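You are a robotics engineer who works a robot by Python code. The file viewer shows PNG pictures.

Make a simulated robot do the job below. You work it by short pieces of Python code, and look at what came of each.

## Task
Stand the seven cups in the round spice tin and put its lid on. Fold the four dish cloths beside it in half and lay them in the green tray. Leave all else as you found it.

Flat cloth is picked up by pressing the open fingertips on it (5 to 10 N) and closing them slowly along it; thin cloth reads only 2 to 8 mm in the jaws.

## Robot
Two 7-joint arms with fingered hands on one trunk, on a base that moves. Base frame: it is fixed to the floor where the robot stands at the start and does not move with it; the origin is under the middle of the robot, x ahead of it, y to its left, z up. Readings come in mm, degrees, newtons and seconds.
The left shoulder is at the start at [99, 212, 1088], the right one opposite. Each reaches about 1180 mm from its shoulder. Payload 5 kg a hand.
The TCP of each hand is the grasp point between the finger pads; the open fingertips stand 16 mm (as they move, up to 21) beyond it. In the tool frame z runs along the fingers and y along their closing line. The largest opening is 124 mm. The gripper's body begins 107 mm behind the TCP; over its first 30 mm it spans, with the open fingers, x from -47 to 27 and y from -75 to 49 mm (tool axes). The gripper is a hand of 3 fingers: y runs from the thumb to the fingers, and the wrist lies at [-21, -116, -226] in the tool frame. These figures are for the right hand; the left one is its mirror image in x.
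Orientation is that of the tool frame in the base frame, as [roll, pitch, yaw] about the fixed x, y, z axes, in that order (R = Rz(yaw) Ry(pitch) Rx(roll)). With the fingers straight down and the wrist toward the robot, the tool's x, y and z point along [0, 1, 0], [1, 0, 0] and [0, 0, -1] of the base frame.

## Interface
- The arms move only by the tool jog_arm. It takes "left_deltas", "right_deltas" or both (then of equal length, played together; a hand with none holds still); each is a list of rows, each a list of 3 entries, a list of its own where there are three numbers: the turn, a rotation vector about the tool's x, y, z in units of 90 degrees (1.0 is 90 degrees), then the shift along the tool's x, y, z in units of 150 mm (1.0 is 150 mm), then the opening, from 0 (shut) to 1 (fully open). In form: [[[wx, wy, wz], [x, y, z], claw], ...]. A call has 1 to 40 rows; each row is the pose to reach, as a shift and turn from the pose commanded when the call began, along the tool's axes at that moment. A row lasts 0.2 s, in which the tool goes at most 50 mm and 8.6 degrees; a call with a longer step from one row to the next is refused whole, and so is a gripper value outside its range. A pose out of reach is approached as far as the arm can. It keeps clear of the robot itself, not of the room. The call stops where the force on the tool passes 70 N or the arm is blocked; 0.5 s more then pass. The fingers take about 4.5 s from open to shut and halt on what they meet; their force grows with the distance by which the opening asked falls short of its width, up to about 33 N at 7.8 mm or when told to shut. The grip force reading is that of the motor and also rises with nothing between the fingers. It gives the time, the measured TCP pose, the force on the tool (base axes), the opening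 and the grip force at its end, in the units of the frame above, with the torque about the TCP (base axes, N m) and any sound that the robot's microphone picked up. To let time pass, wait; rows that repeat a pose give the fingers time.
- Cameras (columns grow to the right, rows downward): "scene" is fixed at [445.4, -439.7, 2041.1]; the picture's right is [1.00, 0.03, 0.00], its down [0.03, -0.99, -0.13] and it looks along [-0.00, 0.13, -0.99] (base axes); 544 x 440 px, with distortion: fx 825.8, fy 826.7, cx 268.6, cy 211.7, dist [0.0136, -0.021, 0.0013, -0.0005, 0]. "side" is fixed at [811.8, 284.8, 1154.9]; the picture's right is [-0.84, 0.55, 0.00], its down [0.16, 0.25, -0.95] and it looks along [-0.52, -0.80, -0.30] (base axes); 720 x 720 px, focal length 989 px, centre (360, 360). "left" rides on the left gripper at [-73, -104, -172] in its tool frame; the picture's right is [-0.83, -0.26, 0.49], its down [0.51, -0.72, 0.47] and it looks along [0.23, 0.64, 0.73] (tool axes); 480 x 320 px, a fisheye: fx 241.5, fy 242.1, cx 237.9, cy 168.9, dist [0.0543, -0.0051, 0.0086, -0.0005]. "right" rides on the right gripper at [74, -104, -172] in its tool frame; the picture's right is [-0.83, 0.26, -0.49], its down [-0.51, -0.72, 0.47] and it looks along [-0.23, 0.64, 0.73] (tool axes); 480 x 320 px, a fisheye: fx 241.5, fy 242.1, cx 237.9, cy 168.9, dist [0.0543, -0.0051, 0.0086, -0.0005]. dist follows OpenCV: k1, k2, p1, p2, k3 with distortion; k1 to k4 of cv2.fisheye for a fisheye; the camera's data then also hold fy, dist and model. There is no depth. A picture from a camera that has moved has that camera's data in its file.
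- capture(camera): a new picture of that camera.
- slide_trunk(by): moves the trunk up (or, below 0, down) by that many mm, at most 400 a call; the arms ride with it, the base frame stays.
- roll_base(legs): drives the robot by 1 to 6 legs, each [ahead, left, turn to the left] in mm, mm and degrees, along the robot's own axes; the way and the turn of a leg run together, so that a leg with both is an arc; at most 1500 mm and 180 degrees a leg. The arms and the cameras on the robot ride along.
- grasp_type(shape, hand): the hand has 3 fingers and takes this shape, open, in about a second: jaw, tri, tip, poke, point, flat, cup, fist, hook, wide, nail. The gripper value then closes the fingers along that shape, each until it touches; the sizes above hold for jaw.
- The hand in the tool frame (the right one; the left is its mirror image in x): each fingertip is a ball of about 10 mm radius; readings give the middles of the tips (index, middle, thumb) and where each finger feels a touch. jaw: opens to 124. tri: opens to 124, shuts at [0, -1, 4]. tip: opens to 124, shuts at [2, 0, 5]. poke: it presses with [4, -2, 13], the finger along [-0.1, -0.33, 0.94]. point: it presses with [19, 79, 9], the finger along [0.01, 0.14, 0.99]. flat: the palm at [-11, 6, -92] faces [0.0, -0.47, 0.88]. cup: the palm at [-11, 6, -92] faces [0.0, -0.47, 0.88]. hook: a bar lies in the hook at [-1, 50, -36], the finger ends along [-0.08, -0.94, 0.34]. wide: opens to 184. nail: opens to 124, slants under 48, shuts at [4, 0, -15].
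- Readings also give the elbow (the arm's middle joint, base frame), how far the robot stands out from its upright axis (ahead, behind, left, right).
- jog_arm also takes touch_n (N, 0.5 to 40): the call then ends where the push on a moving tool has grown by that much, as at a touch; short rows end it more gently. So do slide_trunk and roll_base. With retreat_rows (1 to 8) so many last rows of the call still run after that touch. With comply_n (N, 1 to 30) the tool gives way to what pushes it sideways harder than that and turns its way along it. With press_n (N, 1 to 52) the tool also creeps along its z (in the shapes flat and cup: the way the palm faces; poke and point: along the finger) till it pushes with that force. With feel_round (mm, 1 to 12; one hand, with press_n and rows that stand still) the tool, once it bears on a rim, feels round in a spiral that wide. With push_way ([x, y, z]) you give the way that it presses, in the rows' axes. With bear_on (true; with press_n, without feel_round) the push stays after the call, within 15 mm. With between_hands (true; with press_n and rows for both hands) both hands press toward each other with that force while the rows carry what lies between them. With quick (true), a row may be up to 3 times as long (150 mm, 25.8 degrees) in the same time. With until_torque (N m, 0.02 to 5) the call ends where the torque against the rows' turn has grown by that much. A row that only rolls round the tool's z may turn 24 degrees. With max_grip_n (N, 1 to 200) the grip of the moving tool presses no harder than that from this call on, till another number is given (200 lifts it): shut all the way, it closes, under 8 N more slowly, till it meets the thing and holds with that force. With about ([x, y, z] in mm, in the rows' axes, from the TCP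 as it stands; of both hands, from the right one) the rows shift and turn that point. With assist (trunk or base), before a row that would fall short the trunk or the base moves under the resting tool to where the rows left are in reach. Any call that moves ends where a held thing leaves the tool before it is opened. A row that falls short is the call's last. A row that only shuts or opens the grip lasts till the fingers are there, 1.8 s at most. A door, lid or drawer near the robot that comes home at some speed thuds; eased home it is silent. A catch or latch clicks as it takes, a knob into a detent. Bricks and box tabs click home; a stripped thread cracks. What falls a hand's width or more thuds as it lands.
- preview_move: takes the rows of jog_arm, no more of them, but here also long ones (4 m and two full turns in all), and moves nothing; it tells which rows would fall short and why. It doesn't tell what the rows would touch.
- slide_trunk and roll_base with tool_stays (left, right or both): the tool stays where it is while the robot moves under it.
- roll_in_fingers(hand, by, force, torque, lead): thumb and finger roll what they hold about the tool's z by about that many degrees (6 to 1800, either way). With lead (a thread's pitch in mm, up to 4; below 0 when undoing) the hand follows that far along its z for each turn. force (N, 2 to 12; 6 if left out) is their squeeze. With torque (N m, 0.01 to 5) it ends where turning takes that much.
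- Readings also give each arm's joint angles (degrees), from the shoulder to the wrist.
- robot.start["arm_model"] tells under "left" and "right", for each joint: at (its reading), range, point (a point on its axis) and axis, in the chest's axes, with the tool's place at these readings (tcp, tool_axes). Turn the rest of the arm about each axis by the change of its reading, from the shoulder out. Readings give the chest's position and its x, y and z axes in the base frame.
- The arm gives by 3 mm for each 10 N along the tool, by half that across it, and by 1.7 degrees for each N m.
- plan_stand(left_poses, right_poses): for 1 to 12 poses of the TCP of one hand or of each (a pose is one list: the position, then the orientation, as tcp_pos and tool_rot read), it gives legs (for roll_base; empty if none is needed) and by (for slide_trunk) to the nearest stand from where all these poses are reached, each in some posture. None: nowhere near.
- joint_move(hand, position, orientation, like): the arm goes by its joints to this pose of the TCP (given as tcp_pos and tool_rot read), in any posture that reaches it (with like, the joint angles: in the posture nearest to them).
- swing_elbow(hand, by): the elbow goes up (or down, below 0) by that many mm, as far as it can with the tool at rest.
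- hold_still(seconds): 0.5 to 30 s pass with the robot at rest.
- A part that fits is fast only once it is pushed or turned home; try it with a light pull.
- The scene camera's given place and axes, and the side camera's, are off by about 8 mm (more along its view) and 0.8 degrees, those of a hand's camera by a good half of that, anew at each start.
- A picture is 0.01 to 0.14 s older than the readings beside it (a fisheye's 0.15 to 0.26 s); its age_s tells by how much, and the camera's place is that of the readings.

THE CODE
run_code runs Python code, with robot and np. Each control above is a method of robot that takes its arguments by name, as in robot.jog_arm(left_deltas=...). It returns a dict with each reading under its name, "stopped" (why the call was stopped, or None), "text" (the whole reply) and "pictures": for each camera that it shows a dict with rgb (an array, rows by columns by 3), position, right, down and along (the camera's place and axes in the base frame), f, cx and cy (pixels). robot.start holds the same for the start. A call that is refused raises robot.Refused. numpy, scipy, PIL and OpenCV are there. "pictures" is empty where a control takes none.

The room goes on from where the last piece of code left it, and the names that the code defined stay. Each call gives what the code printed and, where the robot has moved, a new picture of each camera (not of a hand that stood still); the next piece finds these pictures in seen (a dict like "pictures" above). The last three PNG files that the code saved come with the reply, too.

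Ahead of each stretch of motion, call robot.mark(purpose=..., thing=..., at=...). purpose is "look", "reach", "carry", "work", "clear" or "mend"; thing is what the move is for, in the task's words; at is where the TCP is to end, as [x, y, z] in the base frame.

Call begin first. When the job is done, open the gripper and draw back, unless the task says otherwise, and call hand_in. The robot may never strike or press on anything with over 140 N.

Request:
begin()

```text
The code runs in /workdir/runs/start0.
clock: 0.0
left_tcp_pos: [679.6, -138.3, 1004.8]
left_tool_rot: [179.9, 0.0, 89.9]
left_contact_force: [0.0, 0.0, 0.0]
left_torque: [0.0, 0.0, 0.0]
left_finger_gap: 123.8
left_grasp_force: 0.0
left_shape: jaw
left_fingertips: [[-8.9, 70.9, 3.8], [16.1, 71.7, 4.6], [0.7, -71.7, 1.9]]
left_joint angles: [136.6, 17.7, -83.3, 110.2, 65.6, -96.7, 89.4]
left_elbow: [557.0, 322.9, 1177.8]
right_tcp_pos: [499.6, -579.9, 916.8]
right_tool_rot: [-179.9, -0.2, 89.7]
right_contact_force: [0.0, 0.0, 0.0]
right_torque: [0.0, 0.0, 0.0]
right_finger_gap: 123.8
right_grasp_force: 0.0
right_shape: jaw
right_fingertips: [[8.7, 70.7, 4.7], [-16.5, 71.4, 5.2], [0.2, -72.0, 2.0]]
right_joint angles: [4.5, 61.8, 59.0, 125.5, 75.0, -86.3, 10.9]
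right_elbow: [10.0, -648.0, 909.0]
trunk travel left (down, up): [-277.0, 287.0]
robot x, y, heading: [-0.6, -1.6, 0.1]
stands out: [780.0, 300.0, 390.0, 730.0]
chest position: [82.5, 0.0, 1100.0]
chest axes: [[0.8083, 0.0001, -0.5887], [-0.0001, 1.0, 0.0], [0.5887, 0.0001, 0.8083]]
at 0 s; pictures: scene, right, left, side
```

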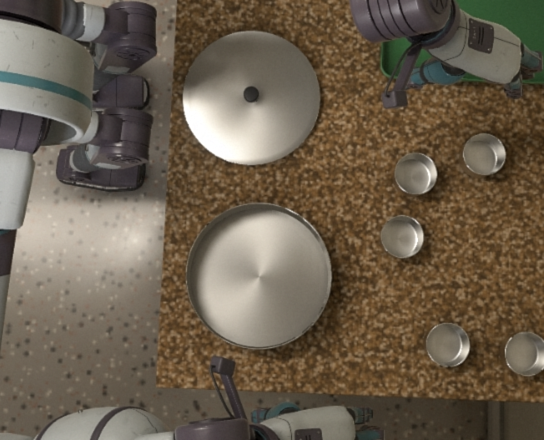

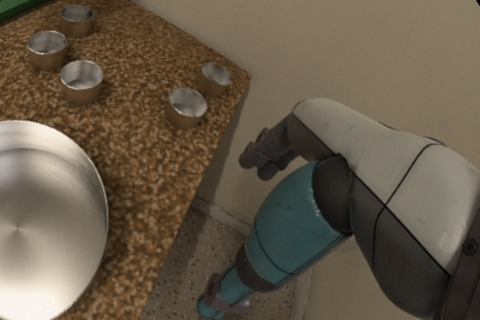

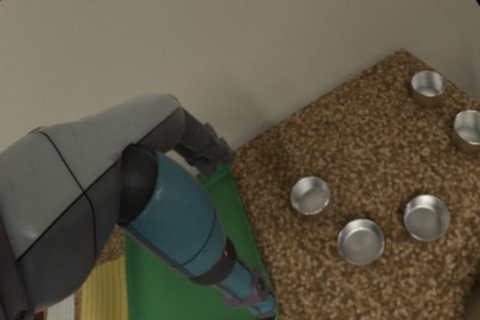

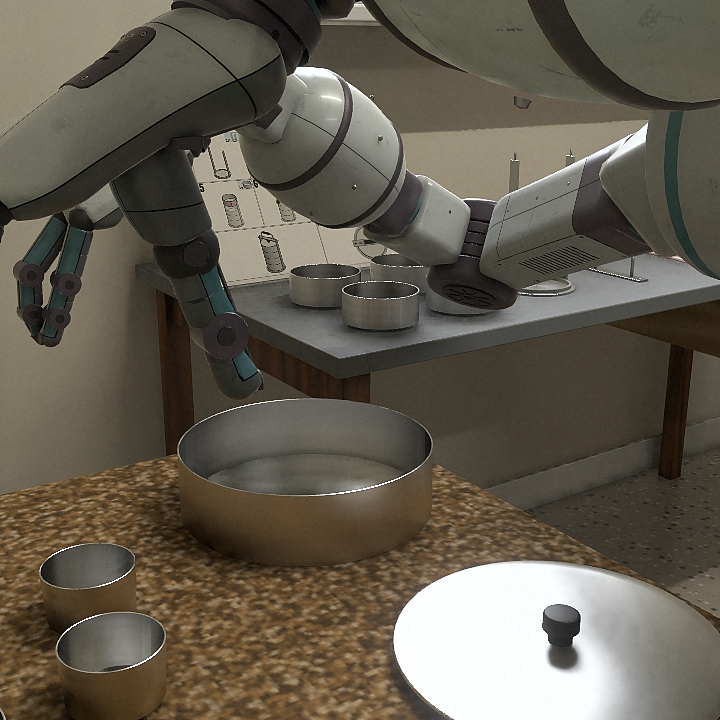

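```python
import numpy as np, cv2
from PIL import Image
S=robot.start
print(S.keys())
for k,v in S['pictures'].items():
    print(k,{a:(b if a!='rgb' else b.shape) for a,b in v.items()})
print(S['arm_model'])
def save(img,name,s=2,box=None):
    a=img if box is None else img[box[1]:box[3],box[0]:box[2]]
    a=cv2.resize(a,None,fx=s,fy=s,interpolation=cv2.INTER_CUBIC)
    Image.fromarray(a).save(name)
save(S['pictures']['scene']['rgb'],'scene.png',2.5)
save(S['pictures']['left']['rgb'],'left.png',3)
save(S['pictures']['right']['rgb'],'right.png',3)
print([m for m in dir(robot) if not m.startswith('_')])
```

```text
dict_keys(['stopped', 'text', 'clock', 'left_tcp_pos', 'left_tool_rot', 'left_contact_force', 'left_torque', 'left_finger_gap', 'left_grasp_force', 'left_shape', 'left_fingertips', 'left_joint angles', 'left_elbow', 'right_tcp_pos', 'right_tool_rot', 'right_contact_force', 'right_torque', 'right_finger_gap', 'right_grasp_force', 'right_shape', 'right_fingertips', 'right_joint angles', 'right_elbow', 'trunk travel left (down, up)', 'robot x, y, heading', 'stands out', 'chest position', 'chest axes', 'pictures', 'arm_model'])
scene {'position': array([ 445.4, -439.7, 2041.1]), 'right': array([0.9995, 0.031 , 0.    ]), 'down': array([ 0.0308, -0.991 , -0.1305]), 'along': array([-0.004 ,  0.1305, -0.9914]), 'f': 825.8, 'cx': 268.6, 'cy': 211.7, 'fy': 826.7, 'dist': array([ 0.0136, -0.021 ,  0.0013, -0.0005,  0.    ]), 'model': 'radial', 'age_s': 0.054, 'rgb': (440, 544, 3)}
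right {'position': array([ 395.9, -505.9, 1088.6]), 'right': array([ 0.2602, -0.8321,  0.4898]), 'down': array([-0.7251, -0.5034, -0.4699]), 'along': array([ 0.6375, -0.2329, -0.7343]), 'f': 241.5, 'cx': 237.9, 'cy': 168.9, 'fy': 242.1, 'dist': array([ 0.0543, -0.0051,  0.0086, -0.0005]), 'model': 'fisheye', 'age_s': 0.241, 'rgb': (320, 480, 3)}
left {'position': array([ 575.6, -211.5, 1176.5]), 'right': array([-0.2625, -0.8306, -0.4911]), 'down': array([-0.7203,  0.5073, -0.473 ]), 'along': array([ 0.642 ,  0.2296, -0.7314]), 'f': 241.5, 'cx': 237.9, 'cy': 168.9, 'fy': 242.1, 'dist': array([ 0.0543, -0.0051,  0.0086, -0.0005]), 'model': 'fisheye', 'age_s': 0.173, 'rgb': (320, 480, 3)}
side {'position': array([ 811.8,  284.8, 1154.9]), 'right': array([-0.8361,  0.5485,  0.    ]), 'down': array([ 0.1634,  0.2491, -0.9546]), 'along': array([-0.5236, -0.7982, -0.2979]), 'f': 989.1, 'cx': 360.0, 'cy': 360.0, 'age_s': 0.049, 'rgb': (720, 720, 3)}
{'left': {'at': [136.61, 17.72, -83.25, 110.15, 65.6, -96.7, 89.38], 'range': [[-66.0, 170.0], [-23.0, 147.0], [-147.0, 147.0], [2.0, 144.0], [-164.0, 164.0], [-115.0, 115.0], [-172.0, 172.0]], 'point': [[20.0, 127.9, 0.0], [20.0, 211.7, 0.0], [113.9, 255.4, 99.4], [337.4, 323.3, 342.0], [345.3, 181.6, 375.2], [312.1, -116.6, 388.2], [364.7, -116.7, 372.3]], 'axis': [[0.0, -1.0, 0.0], [-0.7267, 0.0, 0.6869], [-0.6543, -0.3043, -0.6923], [0.7463, -0.1119, -0.6562], [0.1107, 0.9929, -0.0435], [-0.2895, -0.0096, -0.9571], [-0.9572, 0.002, 0.2895]], 'slides': [False, False, False, False, False, False, False], 'tcp': [538.6, -138.4, 274.5], 'tool_axes': [[0.0023, 1.0, 0.0006], [0.8072, -0.0022, 0.5902], [0.5902, -0.0008, -0.8072]]}, 'right': {'at': [4.48, 61.84, 58.96, 125.52, 74.95, -86.34, 10.88], 'range': [[-66.0, 170.0], [-23.0, 147.0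], [-147.0, 147.0], [2.0, 144.0], [-164.0, 164.0], [-115.0, 115.0], [-172.0, 172.0]], 'point': [[20.0, -128.0, 0.0], [20.0, -211.7, 0.0], [25.3, -338.3, -67.5], [54.0, -648.0, -196.6], [113.8, -656.4, -64.0], [218.6, -601.4, 212.0], [271.2, -601.4, 195.9]], 'axis': [[0.0, -1.0, 0.0], [-0.9969, 0.0, -0.0781], [0.0369, -0.8816, -0.4706], [-0.8897, -0.2434, 0.3862], [0.3489, 0.183, 0.9191], [0.0533, -0.983, 0.1755], [0.956, -0.0006, -0.2934]], 'slides': [False, False, False, False, False, False, False], 'tcp': [444.8, -580.0, 97.5], 'tool_axes': [[0.0021, 1.0, 0.005], [0.8097, -0.0047, 0.5869], [0.5869, 0.0028, -0.8097]]}}
['Refused', 'start']
at 0 s; pictures: scene.png, left.png, right.png
```

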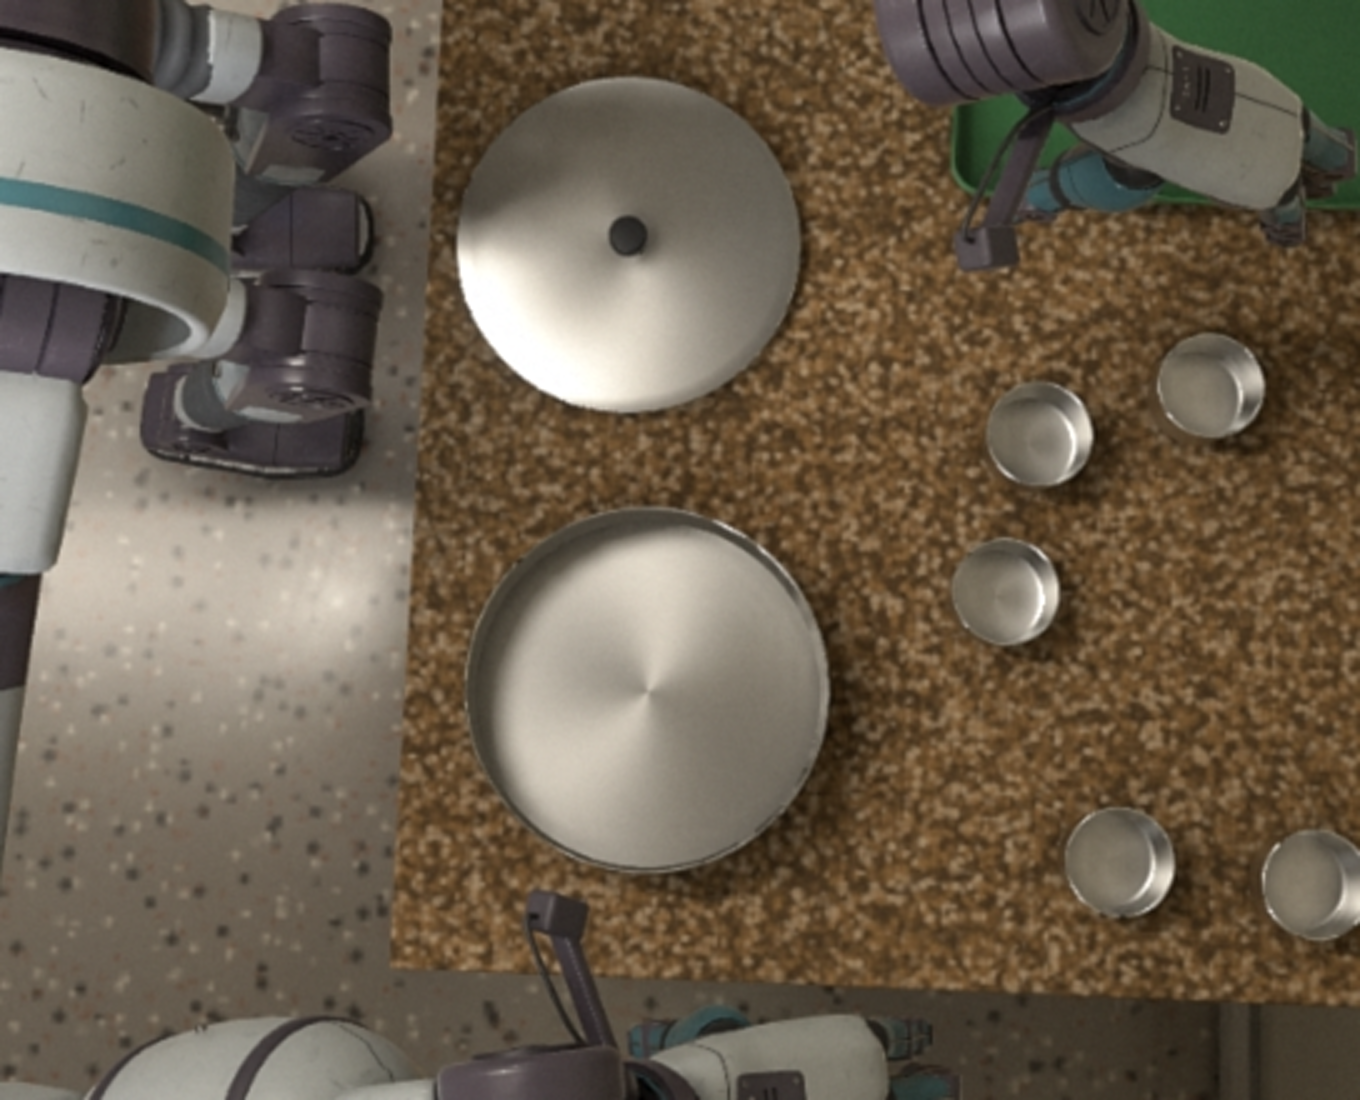

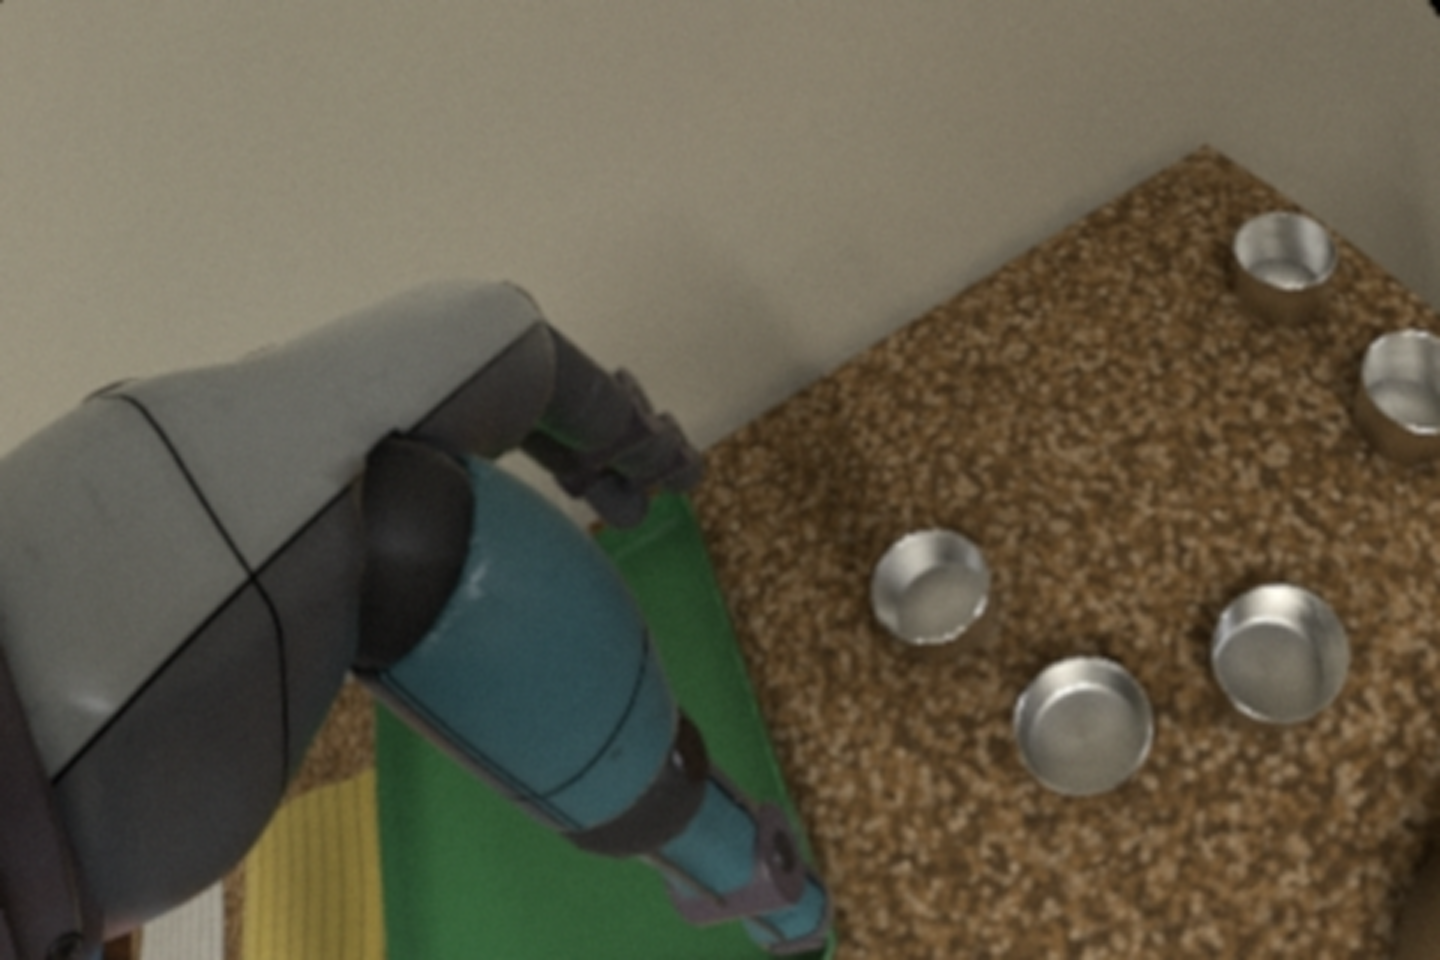

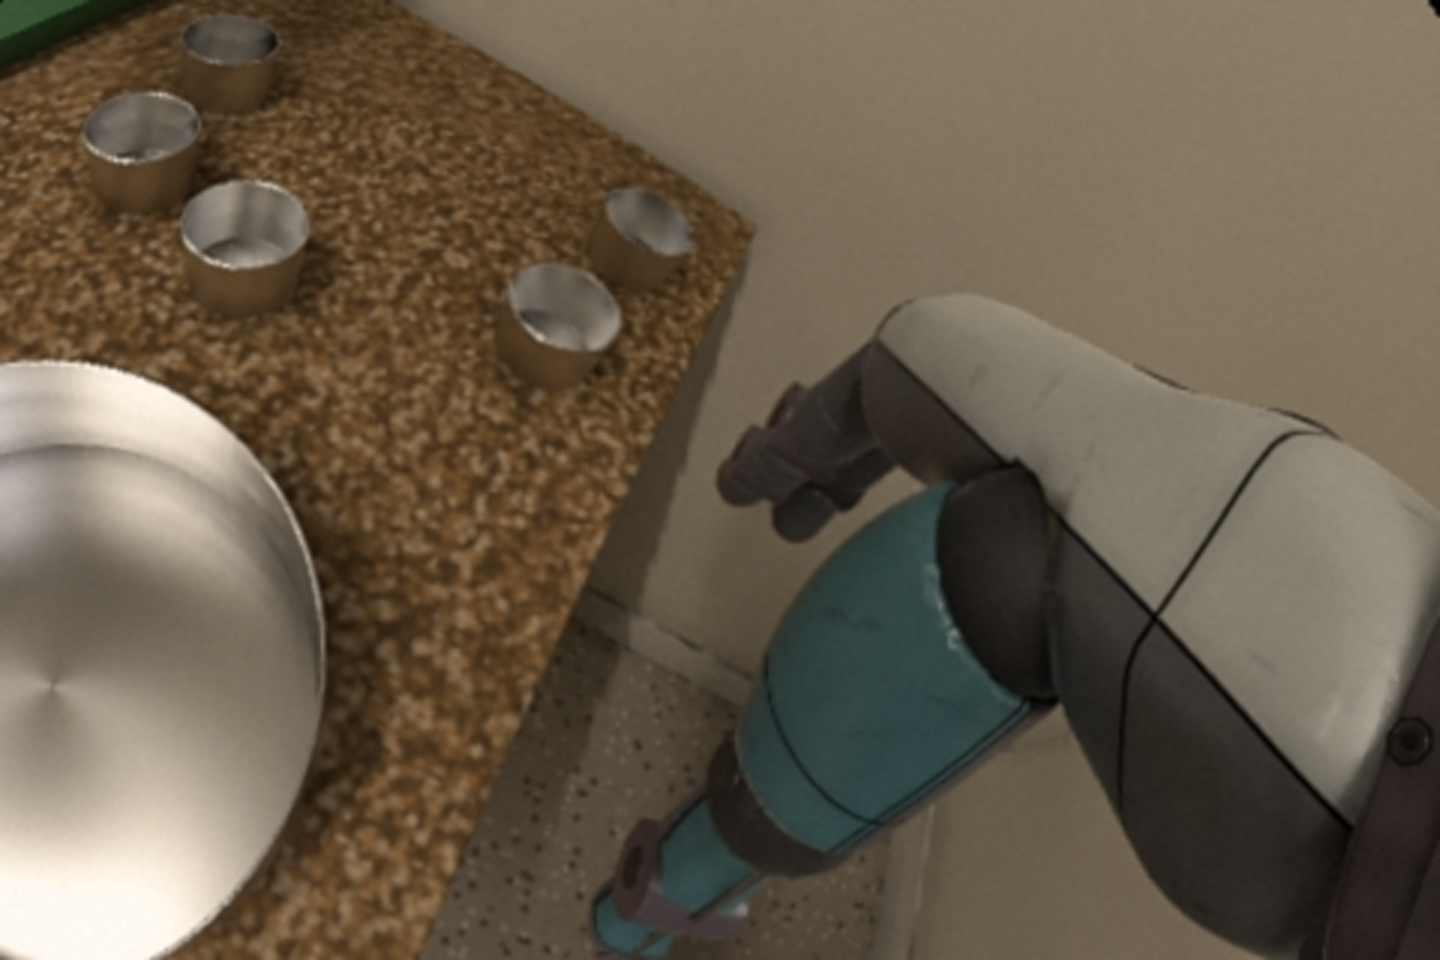

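```python
from scipy.spatial.transform import Rotation as Rot
from scipy.optimize import least_squares
np.set_printoptions(precision=1,suppress=True,linewidth=150)
def camR(c):
    R=np.array([c['right'],c['down'],c['along']],float)
    u,_,vt=np.linalg.svd(R); return u@vt
def proj(c,P):
    P=np.asarray(P,float); sh=P.shape[:-1]
    q=(P.reshape(-1,3)-c['position'])@camR(c).T
    fy=c.get('fy',c['f']); m=c.get('model')
    if m=='fisheye':
        r=np.hypot(q[:,0],q[:,1]); th=np.arctan2(r,q[:,2]); k=c['dist']
        td=th*(1+k[0]*th**2+k[1]*th**4+k[2]*th**6+k[3]*th**8)
        x=q[:,0]/np.maximum(r,1e-9)*td; y=q[:,1]/np.maximum(r,1e-9)*td
    else:
        x=q[:,0]/q[:,2]; y=q[:,1]/q[:,2]
        if m=='radial':
            k1,k2,p1,p2,k3=c['dist']; r2=x*x+y*y; g=1+k1*r2+k2*r2**2+k3*r2**3
            x,y=x*g+2*p1*x*y+p2*(r2+2*x*x), y*g+p1*(r2+2*y*y)+2*p2*x*y
    return np.stack([x*c['f']+c['cx'],y*fy+c['cy']],-1).reshape(sh+(2,))
def ray(c,uv):
    uv=np.asarray(uv,float).reshape(-1,2); fy=c.get('fy',c['f']); m=c.get('model')
    x=(uv[:,0]-c['cx'])/c['f']; y=(uv[:,1]-c['cy'])/fy
    if m=='fisheye':
        td=np.hypot(x,y); th=td.copy(); k=c['dist']
        for _ in range(30):
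            th=td/(1+k[0]*th**2+k[1]*th**4+k[2]*th**6+k[3]*th**8)
        s=np.sin(th)/np.maximum(td,1e-9); d=np.stack([x*s,y*s,np.cos(th)],-1)
    else:
        if m=='radial':
            k1,k2,p1,p2,k3=c['dist']; x0,y0=x.copy(),y.copy()
            for _ in range(20):
                r2=x*x+y*y; g=1+k1*r2+k2*r2**2+k3*r2**3
                x,y=(x0-2*p1*x*y-p2*(r2+2*x*x))/g,(y0-p1*(r2+2*y*y)-2*p2*x*y)/g
        d=np.stack([x,y,np.ones_like(x)],-1); d/=np.linalg.norm(d,axis=1,keepdims=True)
    return d@camR(c)
def onz(c,uv,z):
    d=ray(c,uv); t=(z-c['position'][2])/d[:,2]
    return np.squeeze(c['position']+d*t[:,None])
def tri(obs):
    A=np.zeros((3,3)); b=np.zeros(3)
    for c,uv in obs:
        d=ray(c,uv)[0]; M=np.eye(3)-np.outer(d,d); A+=M; b+=M@c['position']
    P=np.linalg.solve(A,b)
    return P,[np.round(proj(c,P)-np.array(uv),1).tolist() for c,uv in obs]
def ortho(c,z,x0,x1,y0,y1,s=1.0,grid=50):
    # picture: x to the right, y up
    xs=np.arange(x0,x1,1/s); ys=np.arange(y1,y0,-1/s)
    X,Y=np.meshgrid(xs,ys); uv=proj(c,np.stack([X,Y,np.full_like(X,z)],-1)).astype(np.float32)
    im=cv2.remap(c['rgb'],uv[...,0],uv[...,1],cv2.INTER_CUBIC)
    if grid:
        for x in range(int(np.ceil(x0/grid))*grid,int(x1),grid):
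            u=int((x-x0)*s); cv2.putText(im,str(x),(u+2,12),0,0.4,(0,255,255),1)
            for y in range(int(np.ceil(y0/grid))*grid,int(y1),grid):
                v=int((y1-y)*s); cv2.drawMarker(im,(u,v),(0,255,255),cv2.MARKER_CROSS,6,1)
        for y in range(int(np.ceil(y0/grid))*grid,int(y1),grid):
            v=int((y1-y)*s); cv2.putText(im,str(y),(2,v-2),0,0.4,(0,255,255),1)
    return im
P0=S['pictures']; sc,sd,cl,cr=P0['scene'],P0['side'],P0['left'],P0['right']
def u(x,y,s): return ((x+.5)/s-.5,(y+.5)/s-.5)
cups={'A':[(sc,u(1006,592,2.5)),(cl,u(1281,653,3)),(cr,u(245,224,3)),(sd,(88,566))],
'B':[(sc,u(1040,435,2.5)),(cl,u(1083,726,3)),(cr,u(142,128,3)),(sd,(111,642))],
'C':[(sc,u(1211,386,2.5)),(cl,u(931,587,3)),(cr,u(230,40,3))],
'D':[(sc,u(1120,863,2.5)),(cl,u(1415,382,3)),(cr,u(565,307,3))],
'E':[(sc,u(1316,885,2.5)),(cl,u(1285,252,3)),(cr,u(648,222,3))]}
for k,o in cups.items(): print(k,*tri(o), tri(o[1:3])[0])
print('corner',*tri([(cl,u(1207,145,3)),(cr,u(757,228,3))]))
print('knob',*tri([(sc,u(628,235,2.5)),(sd,(561,612))]))
print('tin c',*tri([(sc,u(648,692,2.5)),(cr,u(53,686,3))]))
save(sd['rgb'],'side.png',2)
```

```text
A [ 633.9 -317.2  824.1] [[-3.6, 4.5], [-7.8, 4.0], [5.2, -2.2], [5.0, -4.9]] [ 625.2 -322.7  832.3]
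B [ 653.3 -221.4  823.3] [[-3.7, 3.9], [-7.3, 3.4], [5.2, -0.9], [4.0, -4.1]] [ 644.6 -228.4  832. ]
C [ 753.6 -189.5  828.4] [[-4.1, 4.0], [-5.4, 3.6], [4.1, -1.3]] [ 744.4 -196.4  834.6]
D [ 699.6 -472.8  829.5] [[-4.2, 4.5], [-3.6, 4.4], [3.2, -4.6]] [ 695.4 -476.5  829.9]
E [ 812.4 -482.   830.5] [[-4.2, 4.7], [-3.5, 4.1], [2.9, -3.5]] [ 806.7 -485.1  832. ]
corner [ 953.7 -557.4  794. ] [[0.1, 4.0], [3.2, -1.8]]
knob [408.5 -99.8 820.7] [[0.3, 0.3], [1.1, -0.1]]
tin c [ 420.7 -371.4  763.1] [[-4.9, -1.1], [4.3, -4.4]]
at 0 s; pictures: side.png
```

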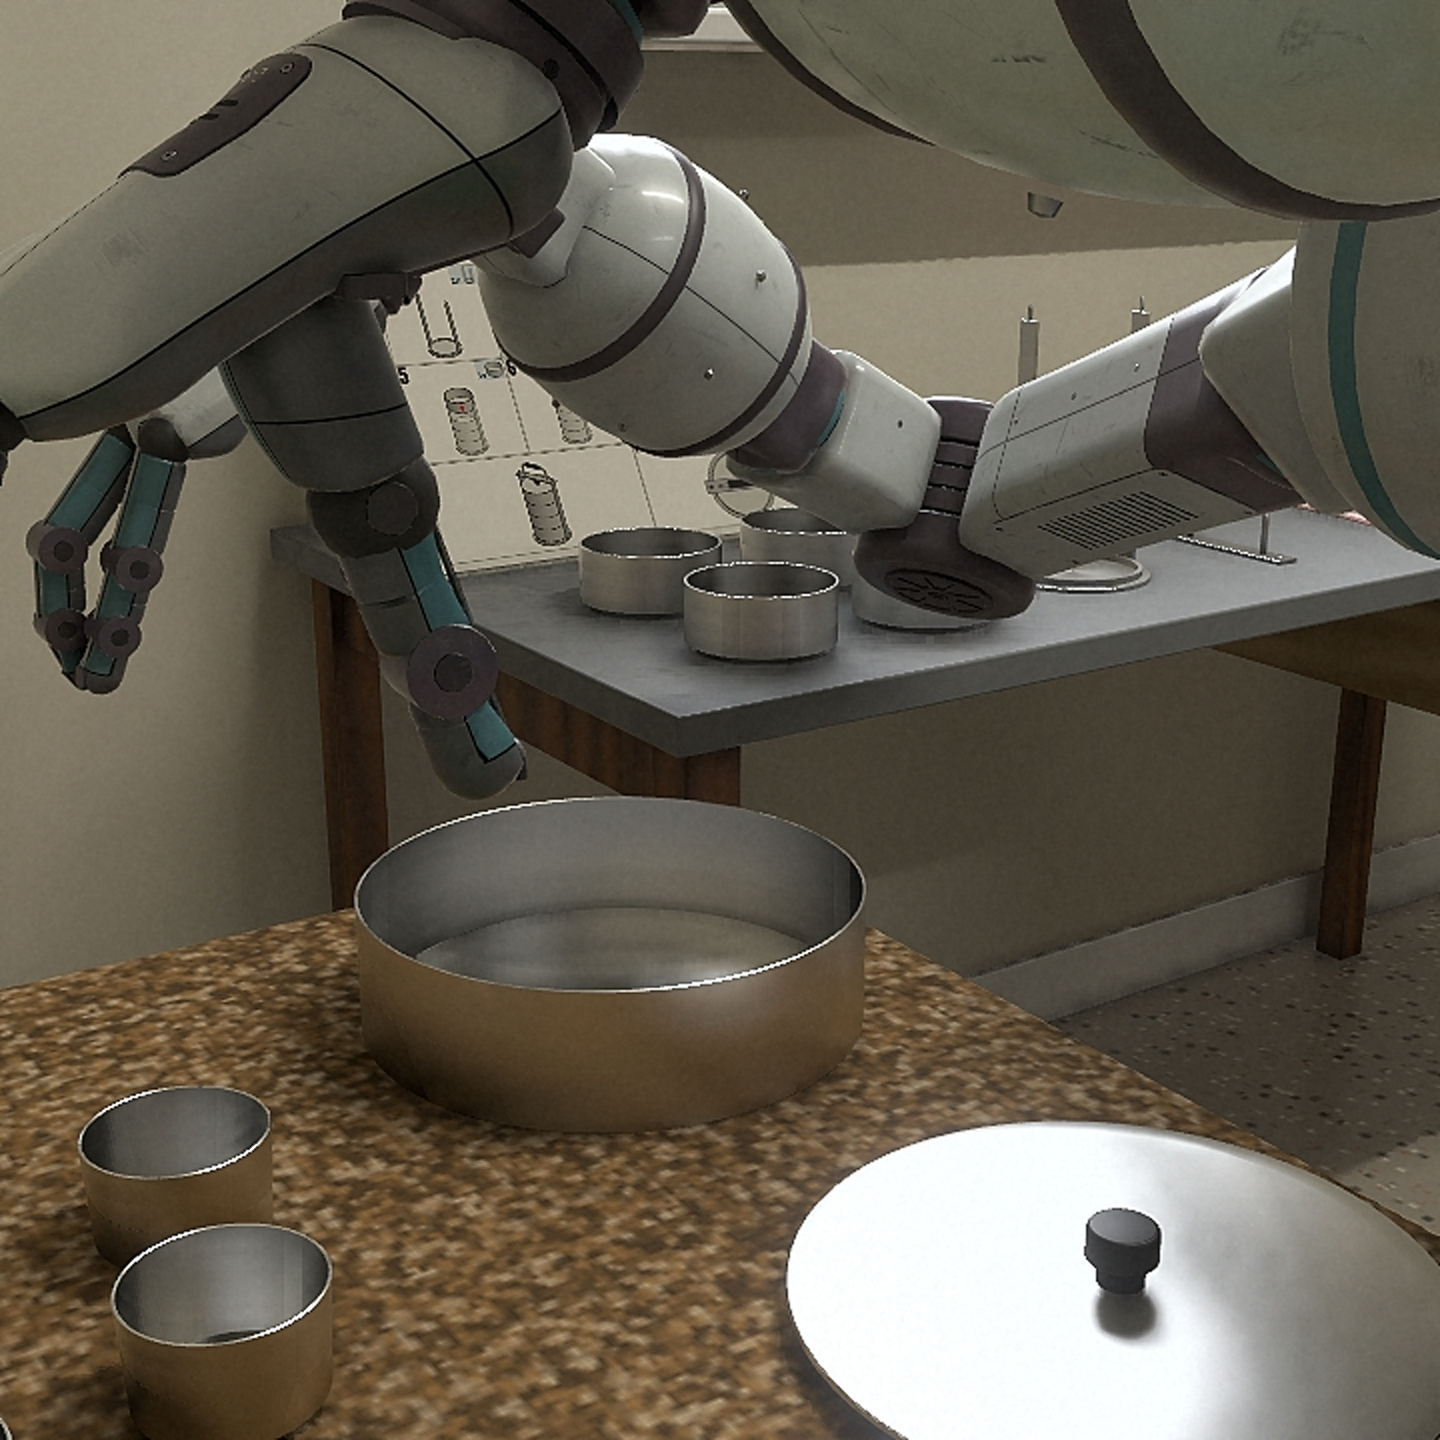

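```python
Image.fromarray(ortho(cl,787,200,1100,-700,700,0.9,100)).save('ol.png')
Image.fromarray(ortho(cr,787,200,1100,-700,200,1.0,100)).save('or.png')
Image.fromarray(ortho(sc,787,0,900,-700,100,1.2,100)).save('os.png')
```

```text
at 0 s; pictures: ol.png, or.png, os.png
```

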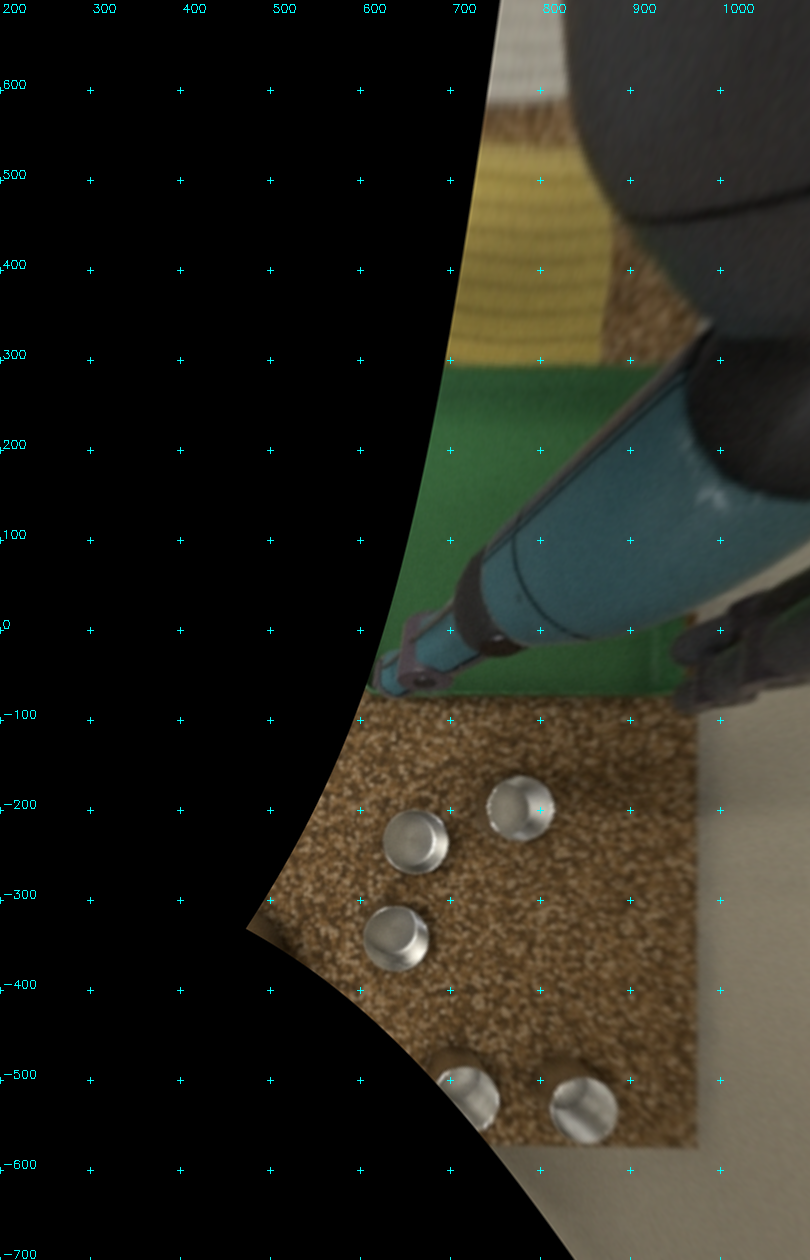

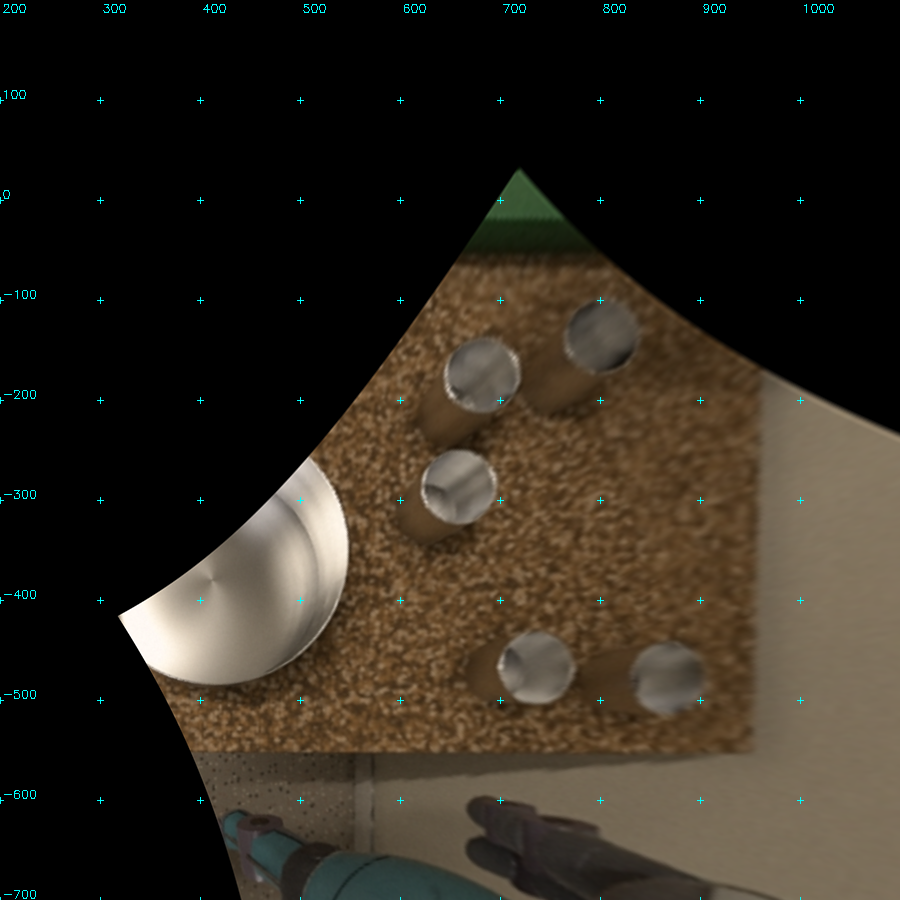

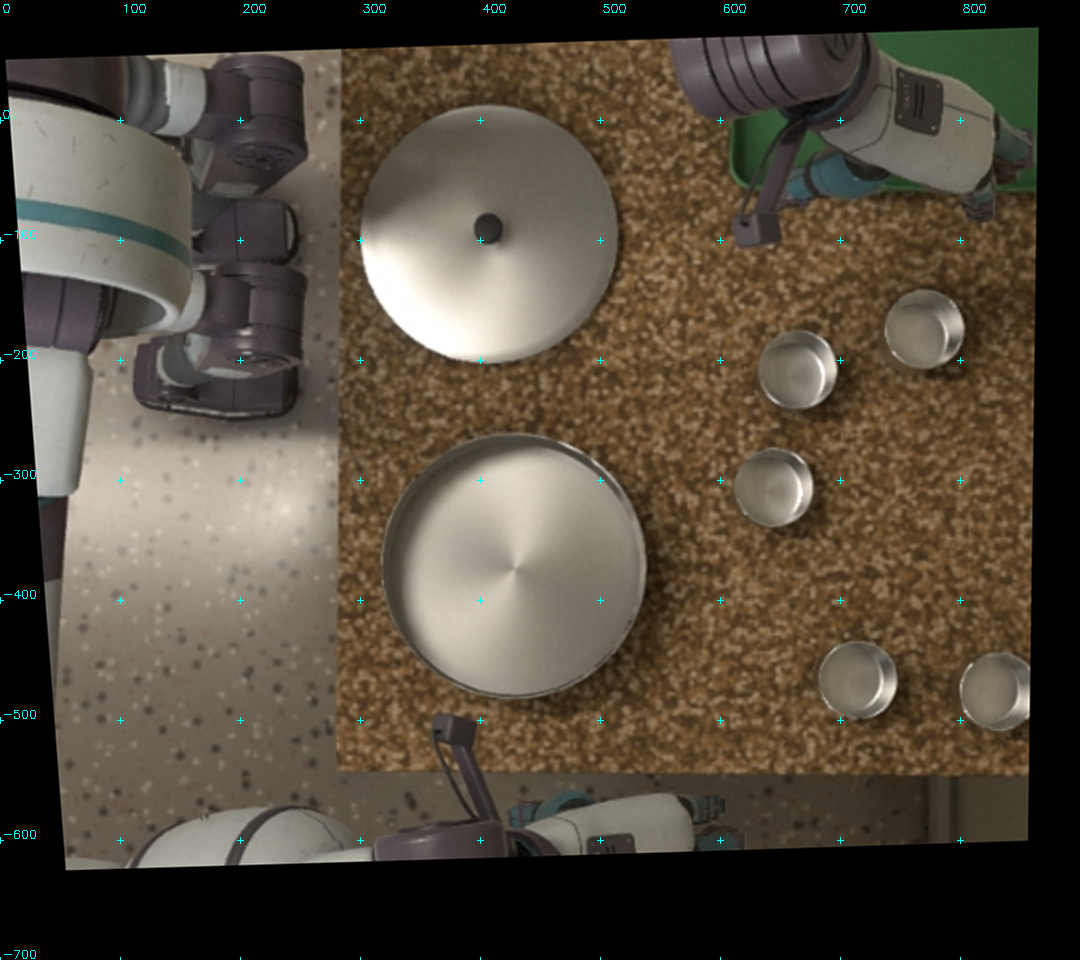

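```python
from scipy.spatial.transform import Slerp
from scipy.interpolate import PchipInterpolator, CubicSpline
ST=dict(S)
def upd(r,show=True):
    global ST
    for k,v in r.items():
        if k!='pictures': ST[k]=v
    if show: print(r['text'])
    return r
def Rof(e): return Rot.from_euler('xyz',e,degrees=True)
def pose(h): return np.array(ST[h+'_tcp_pos'],float),Rof(ST[h+'_tool_rot'])
RD=Rof([180,0,90])
def Rdown(yaw=0,pitch=0,roll=0):
    # yaw about base z; pitch about tool x (positive: fingers lean forward/away from wrist), roll about tool y
    return Rot.from_euler('z',yaw,degrees=True)*RD*Rot.from_euler('x',-pitch,degrees=True)*Rot.from_euler('y',roll,degrees=True)
def eul(R): return R.as_euler('xyz',degrees=True).tolist()
CL={'left':1.0,'right':1.0}
def rows_from(h,poses,base=None):
    p0,R0=base if base is not None else pose(h)
    out=[]
    for p,R,c in poses:
        out.append([((R0.inv()*R).as_rotvec(degrees=True)/90).tolist(),(R0.inv().apply(np.array(p)-p0)/150).tolist(),float(np.clip(c,0,1))])
    return out
def plan(h,wps,v=40,w=7.0,start=None,nmin=2,blend=25,n=None):
    """wps: list of (p,R,claw[,vmax]); straight legs, corners rounded, eased ends"""
    p0,R0=pose(h) if start is None else start[:2]
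    c0=CL[h] if start is None else start[2]
    Ps=[p0];Rs=[R0];Cs=[c0];Vs=[]
    for wp in wps:
        Ps.append(np.array(wp[0],float)); Rs.append(Rs[-1] if wp[1] is None else wp[1]); Cs.append(Cs[-1] if wp[2] is None else wp[2]); Vs.append(wp[3] if len(wp)>3 else v)
    T=[0]
    for i in range(len(Vs)):
        T.append(T[-1]+max(np.linalg.norm(Ps[i+1]-Ps[i])/Vs[i],np.degrees((Rs[i].inv()*Rs[i+1]).magnitude())/w,0.3))
    T=np.array(T); dt=0.02; pad=1.0
    tt=np.arange(-pad,T[-1]+pad+dt,dt); tc=np.clip(tt,0,T[-1])
    P=np.stack([np.interp(tc,T,np.array(Ps)[:,k]) for k in range(3)],-1)
    Q=Slerp(T,Rot.concatenate(Rs))(tc).as_quat()
    for i in range(1,len(Q)):
        if Q[i]@Q[i-1]<0: Q[i]*=-1
    C=np.interp(tc,T,Cs)
    from scipy.ndimage import uniform_filter1d as uf
    k=int(2*pad/dt*0.9)|1
    P=uf(P,k,axis=0,mode='nearest'); Q=uf(Q,k,axis=0,mode='nearest')
    N=n or max(nmin,int(np.ceil(tt[-1]-tt[0])))
    idx=np.round(np.linspace(0,len(tt)-1,N+1)[1:]).astype(int)
    return [(P[i],Rot.from_quat(Q[i]),C[i]) for i in idx]
def run(h,poses,show=False,**kw):
    r=robot.jog_arm(**{h+'_deltas':rows_from(h,poses)},**kw); CL[h]=poses[-1][2]
    upd(r,False); rep(h,r)
    if show: print(r['text'])
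    return r
def rep(h,r):
    print(h,'t',r.get('clock'),'stop',r['stopped'],'pos',r.get(h+'_tcp_pos'),'rot',r.get(h+'_tool_rot'),'F',r.get(h+'_contact_force'),'gap',r.get(h+'_finger_gap'),'grip',r.get(h+'_grasp_force'))
    known=set(S.keys())
    for k,v in r.items():
        if k not in known: print('   ',k,':',v)
def go(h,wps,v=40,w=7.0,**kw):
    ps=plan(h,wps,v,w)
    while len(ps)>40:
        run(h,ps[:40],**kw); ps=ps[40:]
    return run(h,ps,**kw)
def prev(h,poses):
    r=robot.preview_move(**{h+'_deltas':rows_from(h,poses)}); print(r['text']); return r
def handcam(h,p,R):
    c=dict(P0[h]); p0=np.array(S[h+'_tcp_pos']); R0=Rof(S[h+'_tool_rot']); D=R*R0.inv()
    c['position']=np.array(p)+D.apply(c['position']-p0)
    for k in('right','down','along'): c[k]=D.apply(c[k])
    return c
def simview(h,p,R,name):
    c=handcam(h,p,R); im=cv2.resize(P0[h]['rgb'],None,fx=2,fy=2).copy()
    for x in range(280,961,85):
        for y in range(-500,1501,100):
            uv=proj(c,[x,y,787])*2
            if np.all(np.abs(uv)<3000):
                cv2.circle(im,(int(uv[0]),int(uv[1])),3,(255,0,0),-1)
                if x in(280,620,960): cv2.putText(im,f'{x},{y}',(int(uv[0]),int(uv[1])),0,0.4,(255,255,0),1)
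    Image.fromarray(im).save(name)
simview('left',[400,480,1150],Rdown(25,-10),'sim.png')
prev('left',plan('left',[([400,480,1150],Rdown(25,-10),1)]))
```

```text
every row is in reach
left fingertips at the last pose, as now bent (base frame): [[467.0, 501.0, 1133.0], [457.0, 524.0, 1132.0], [335.0, 450.0, 1160.0]]
at 0 s; pictures: scene, side, sim.png
```

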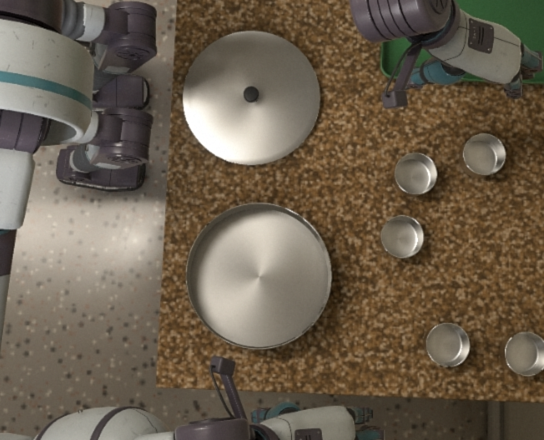

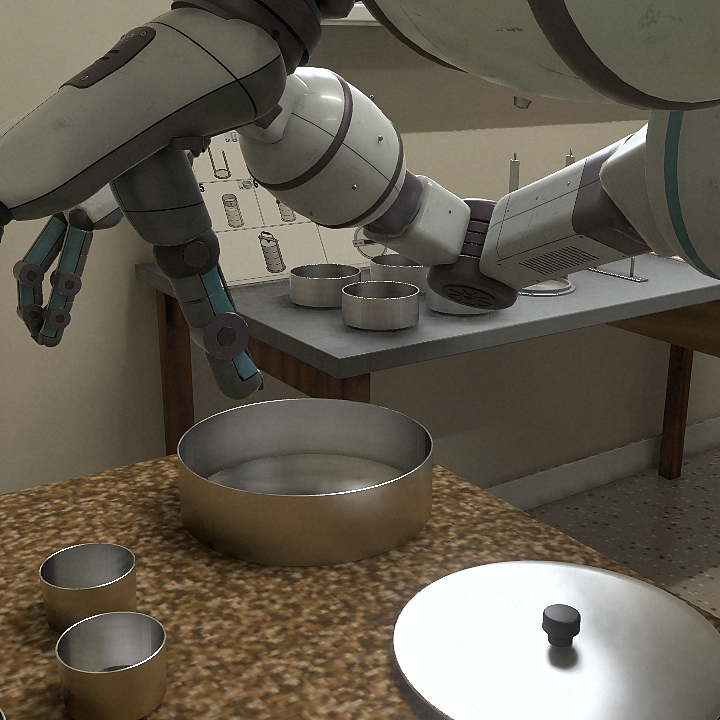

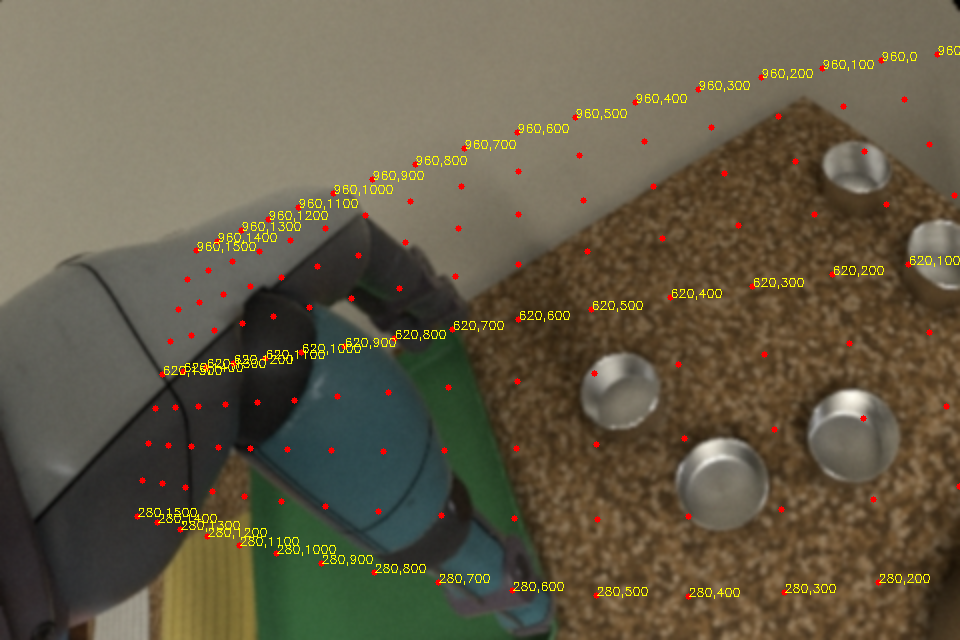

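```python
robot.mark(purpose='look',thing='the other cups and the dish cloths',at=[420,500,1140])
r=go('left',[([420,500,1140],Rdown(28,-10),1)],v=45)
print(r['text'])
L1=r['pictures'].get('left') or robot.capture(camera='left')['pictures']['left']
save(L1['rgb'],'left.png',3)
Image.fromarray(ortho(L1,787,100,1100,-200,1200,0.9,100)).save('ol.png')
```

```text
left t 4.1 stop None pos [420.3, 500.0, 1139.4] rot [-169.9, 0.0, 118.0] F [0.0, -0.1, -0.2] gap 123.8 grip 0.1
    left joints allow a turn about the tool's z of : [120.0, 0.0]
clock: 4.1
left_tcp_pos: [420.3, 500.0, 1139.4]
left_tool_rot: [-169.9, 0.0, 118.0]
left_contact_force: [0.0, -0.1, -0.2]
left_torque: [0.02, -0.04, 0.01]
left_finger_gap: 123.8
left_grasp_force: 0.1
left_shape: jaw
left_fingertips: [[-8.9, 70.9, 3.8], [16.1, 71.7, 4.6], [0.7, -71.7, 1.9]]
left_joint angles: [146.8, 96.0, -62.5, 127.9, 94.5, -115.2, 55.7]
left_elbow: [74.8, 691.2, 1096.9]
right_tcp_pos: [499.8, -580.0, 916.6]
right_tool_rot: [-179.9, -0.2, 89.7]
right_contact_force: [0.2, 0.1, 0.1]
right_torque: [-0.02, 0.03, 0.0]
right_finger_gap: 123.8
right_grasp_force: 0.0
right_shape: jaw
right_fingertips: [[8.7, 70.7, 4.7], [-16.5, 71.4, 5.2], [0.2, -72.0, 2.0]]
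right_joint angles: [4.5, 61.8, 59.0, 125.5, 75.0, -86.3, 10.9]
right_elbow: [10.0, -648.0, 909.0]
left joints allow a turn about the tool's z of: [120.0, 0.0]
trunk travel left (down, up): [-277.0, 287.0]
robot x, y, heading: [-0.6, -1.6, 0.1]
stands out: [600.0, 300.0, 770.0, 730.0]
chest position: [82.7, -0.2, 1100.0]
chest axes: [[0.8082, 0.0001, -0.5889], [-0.0001, 1.0, 0.0001], [0.5889, -0.0001, 0.8082]]
at 4 s; pictures: scene, left, side, left.png, ol.png
```

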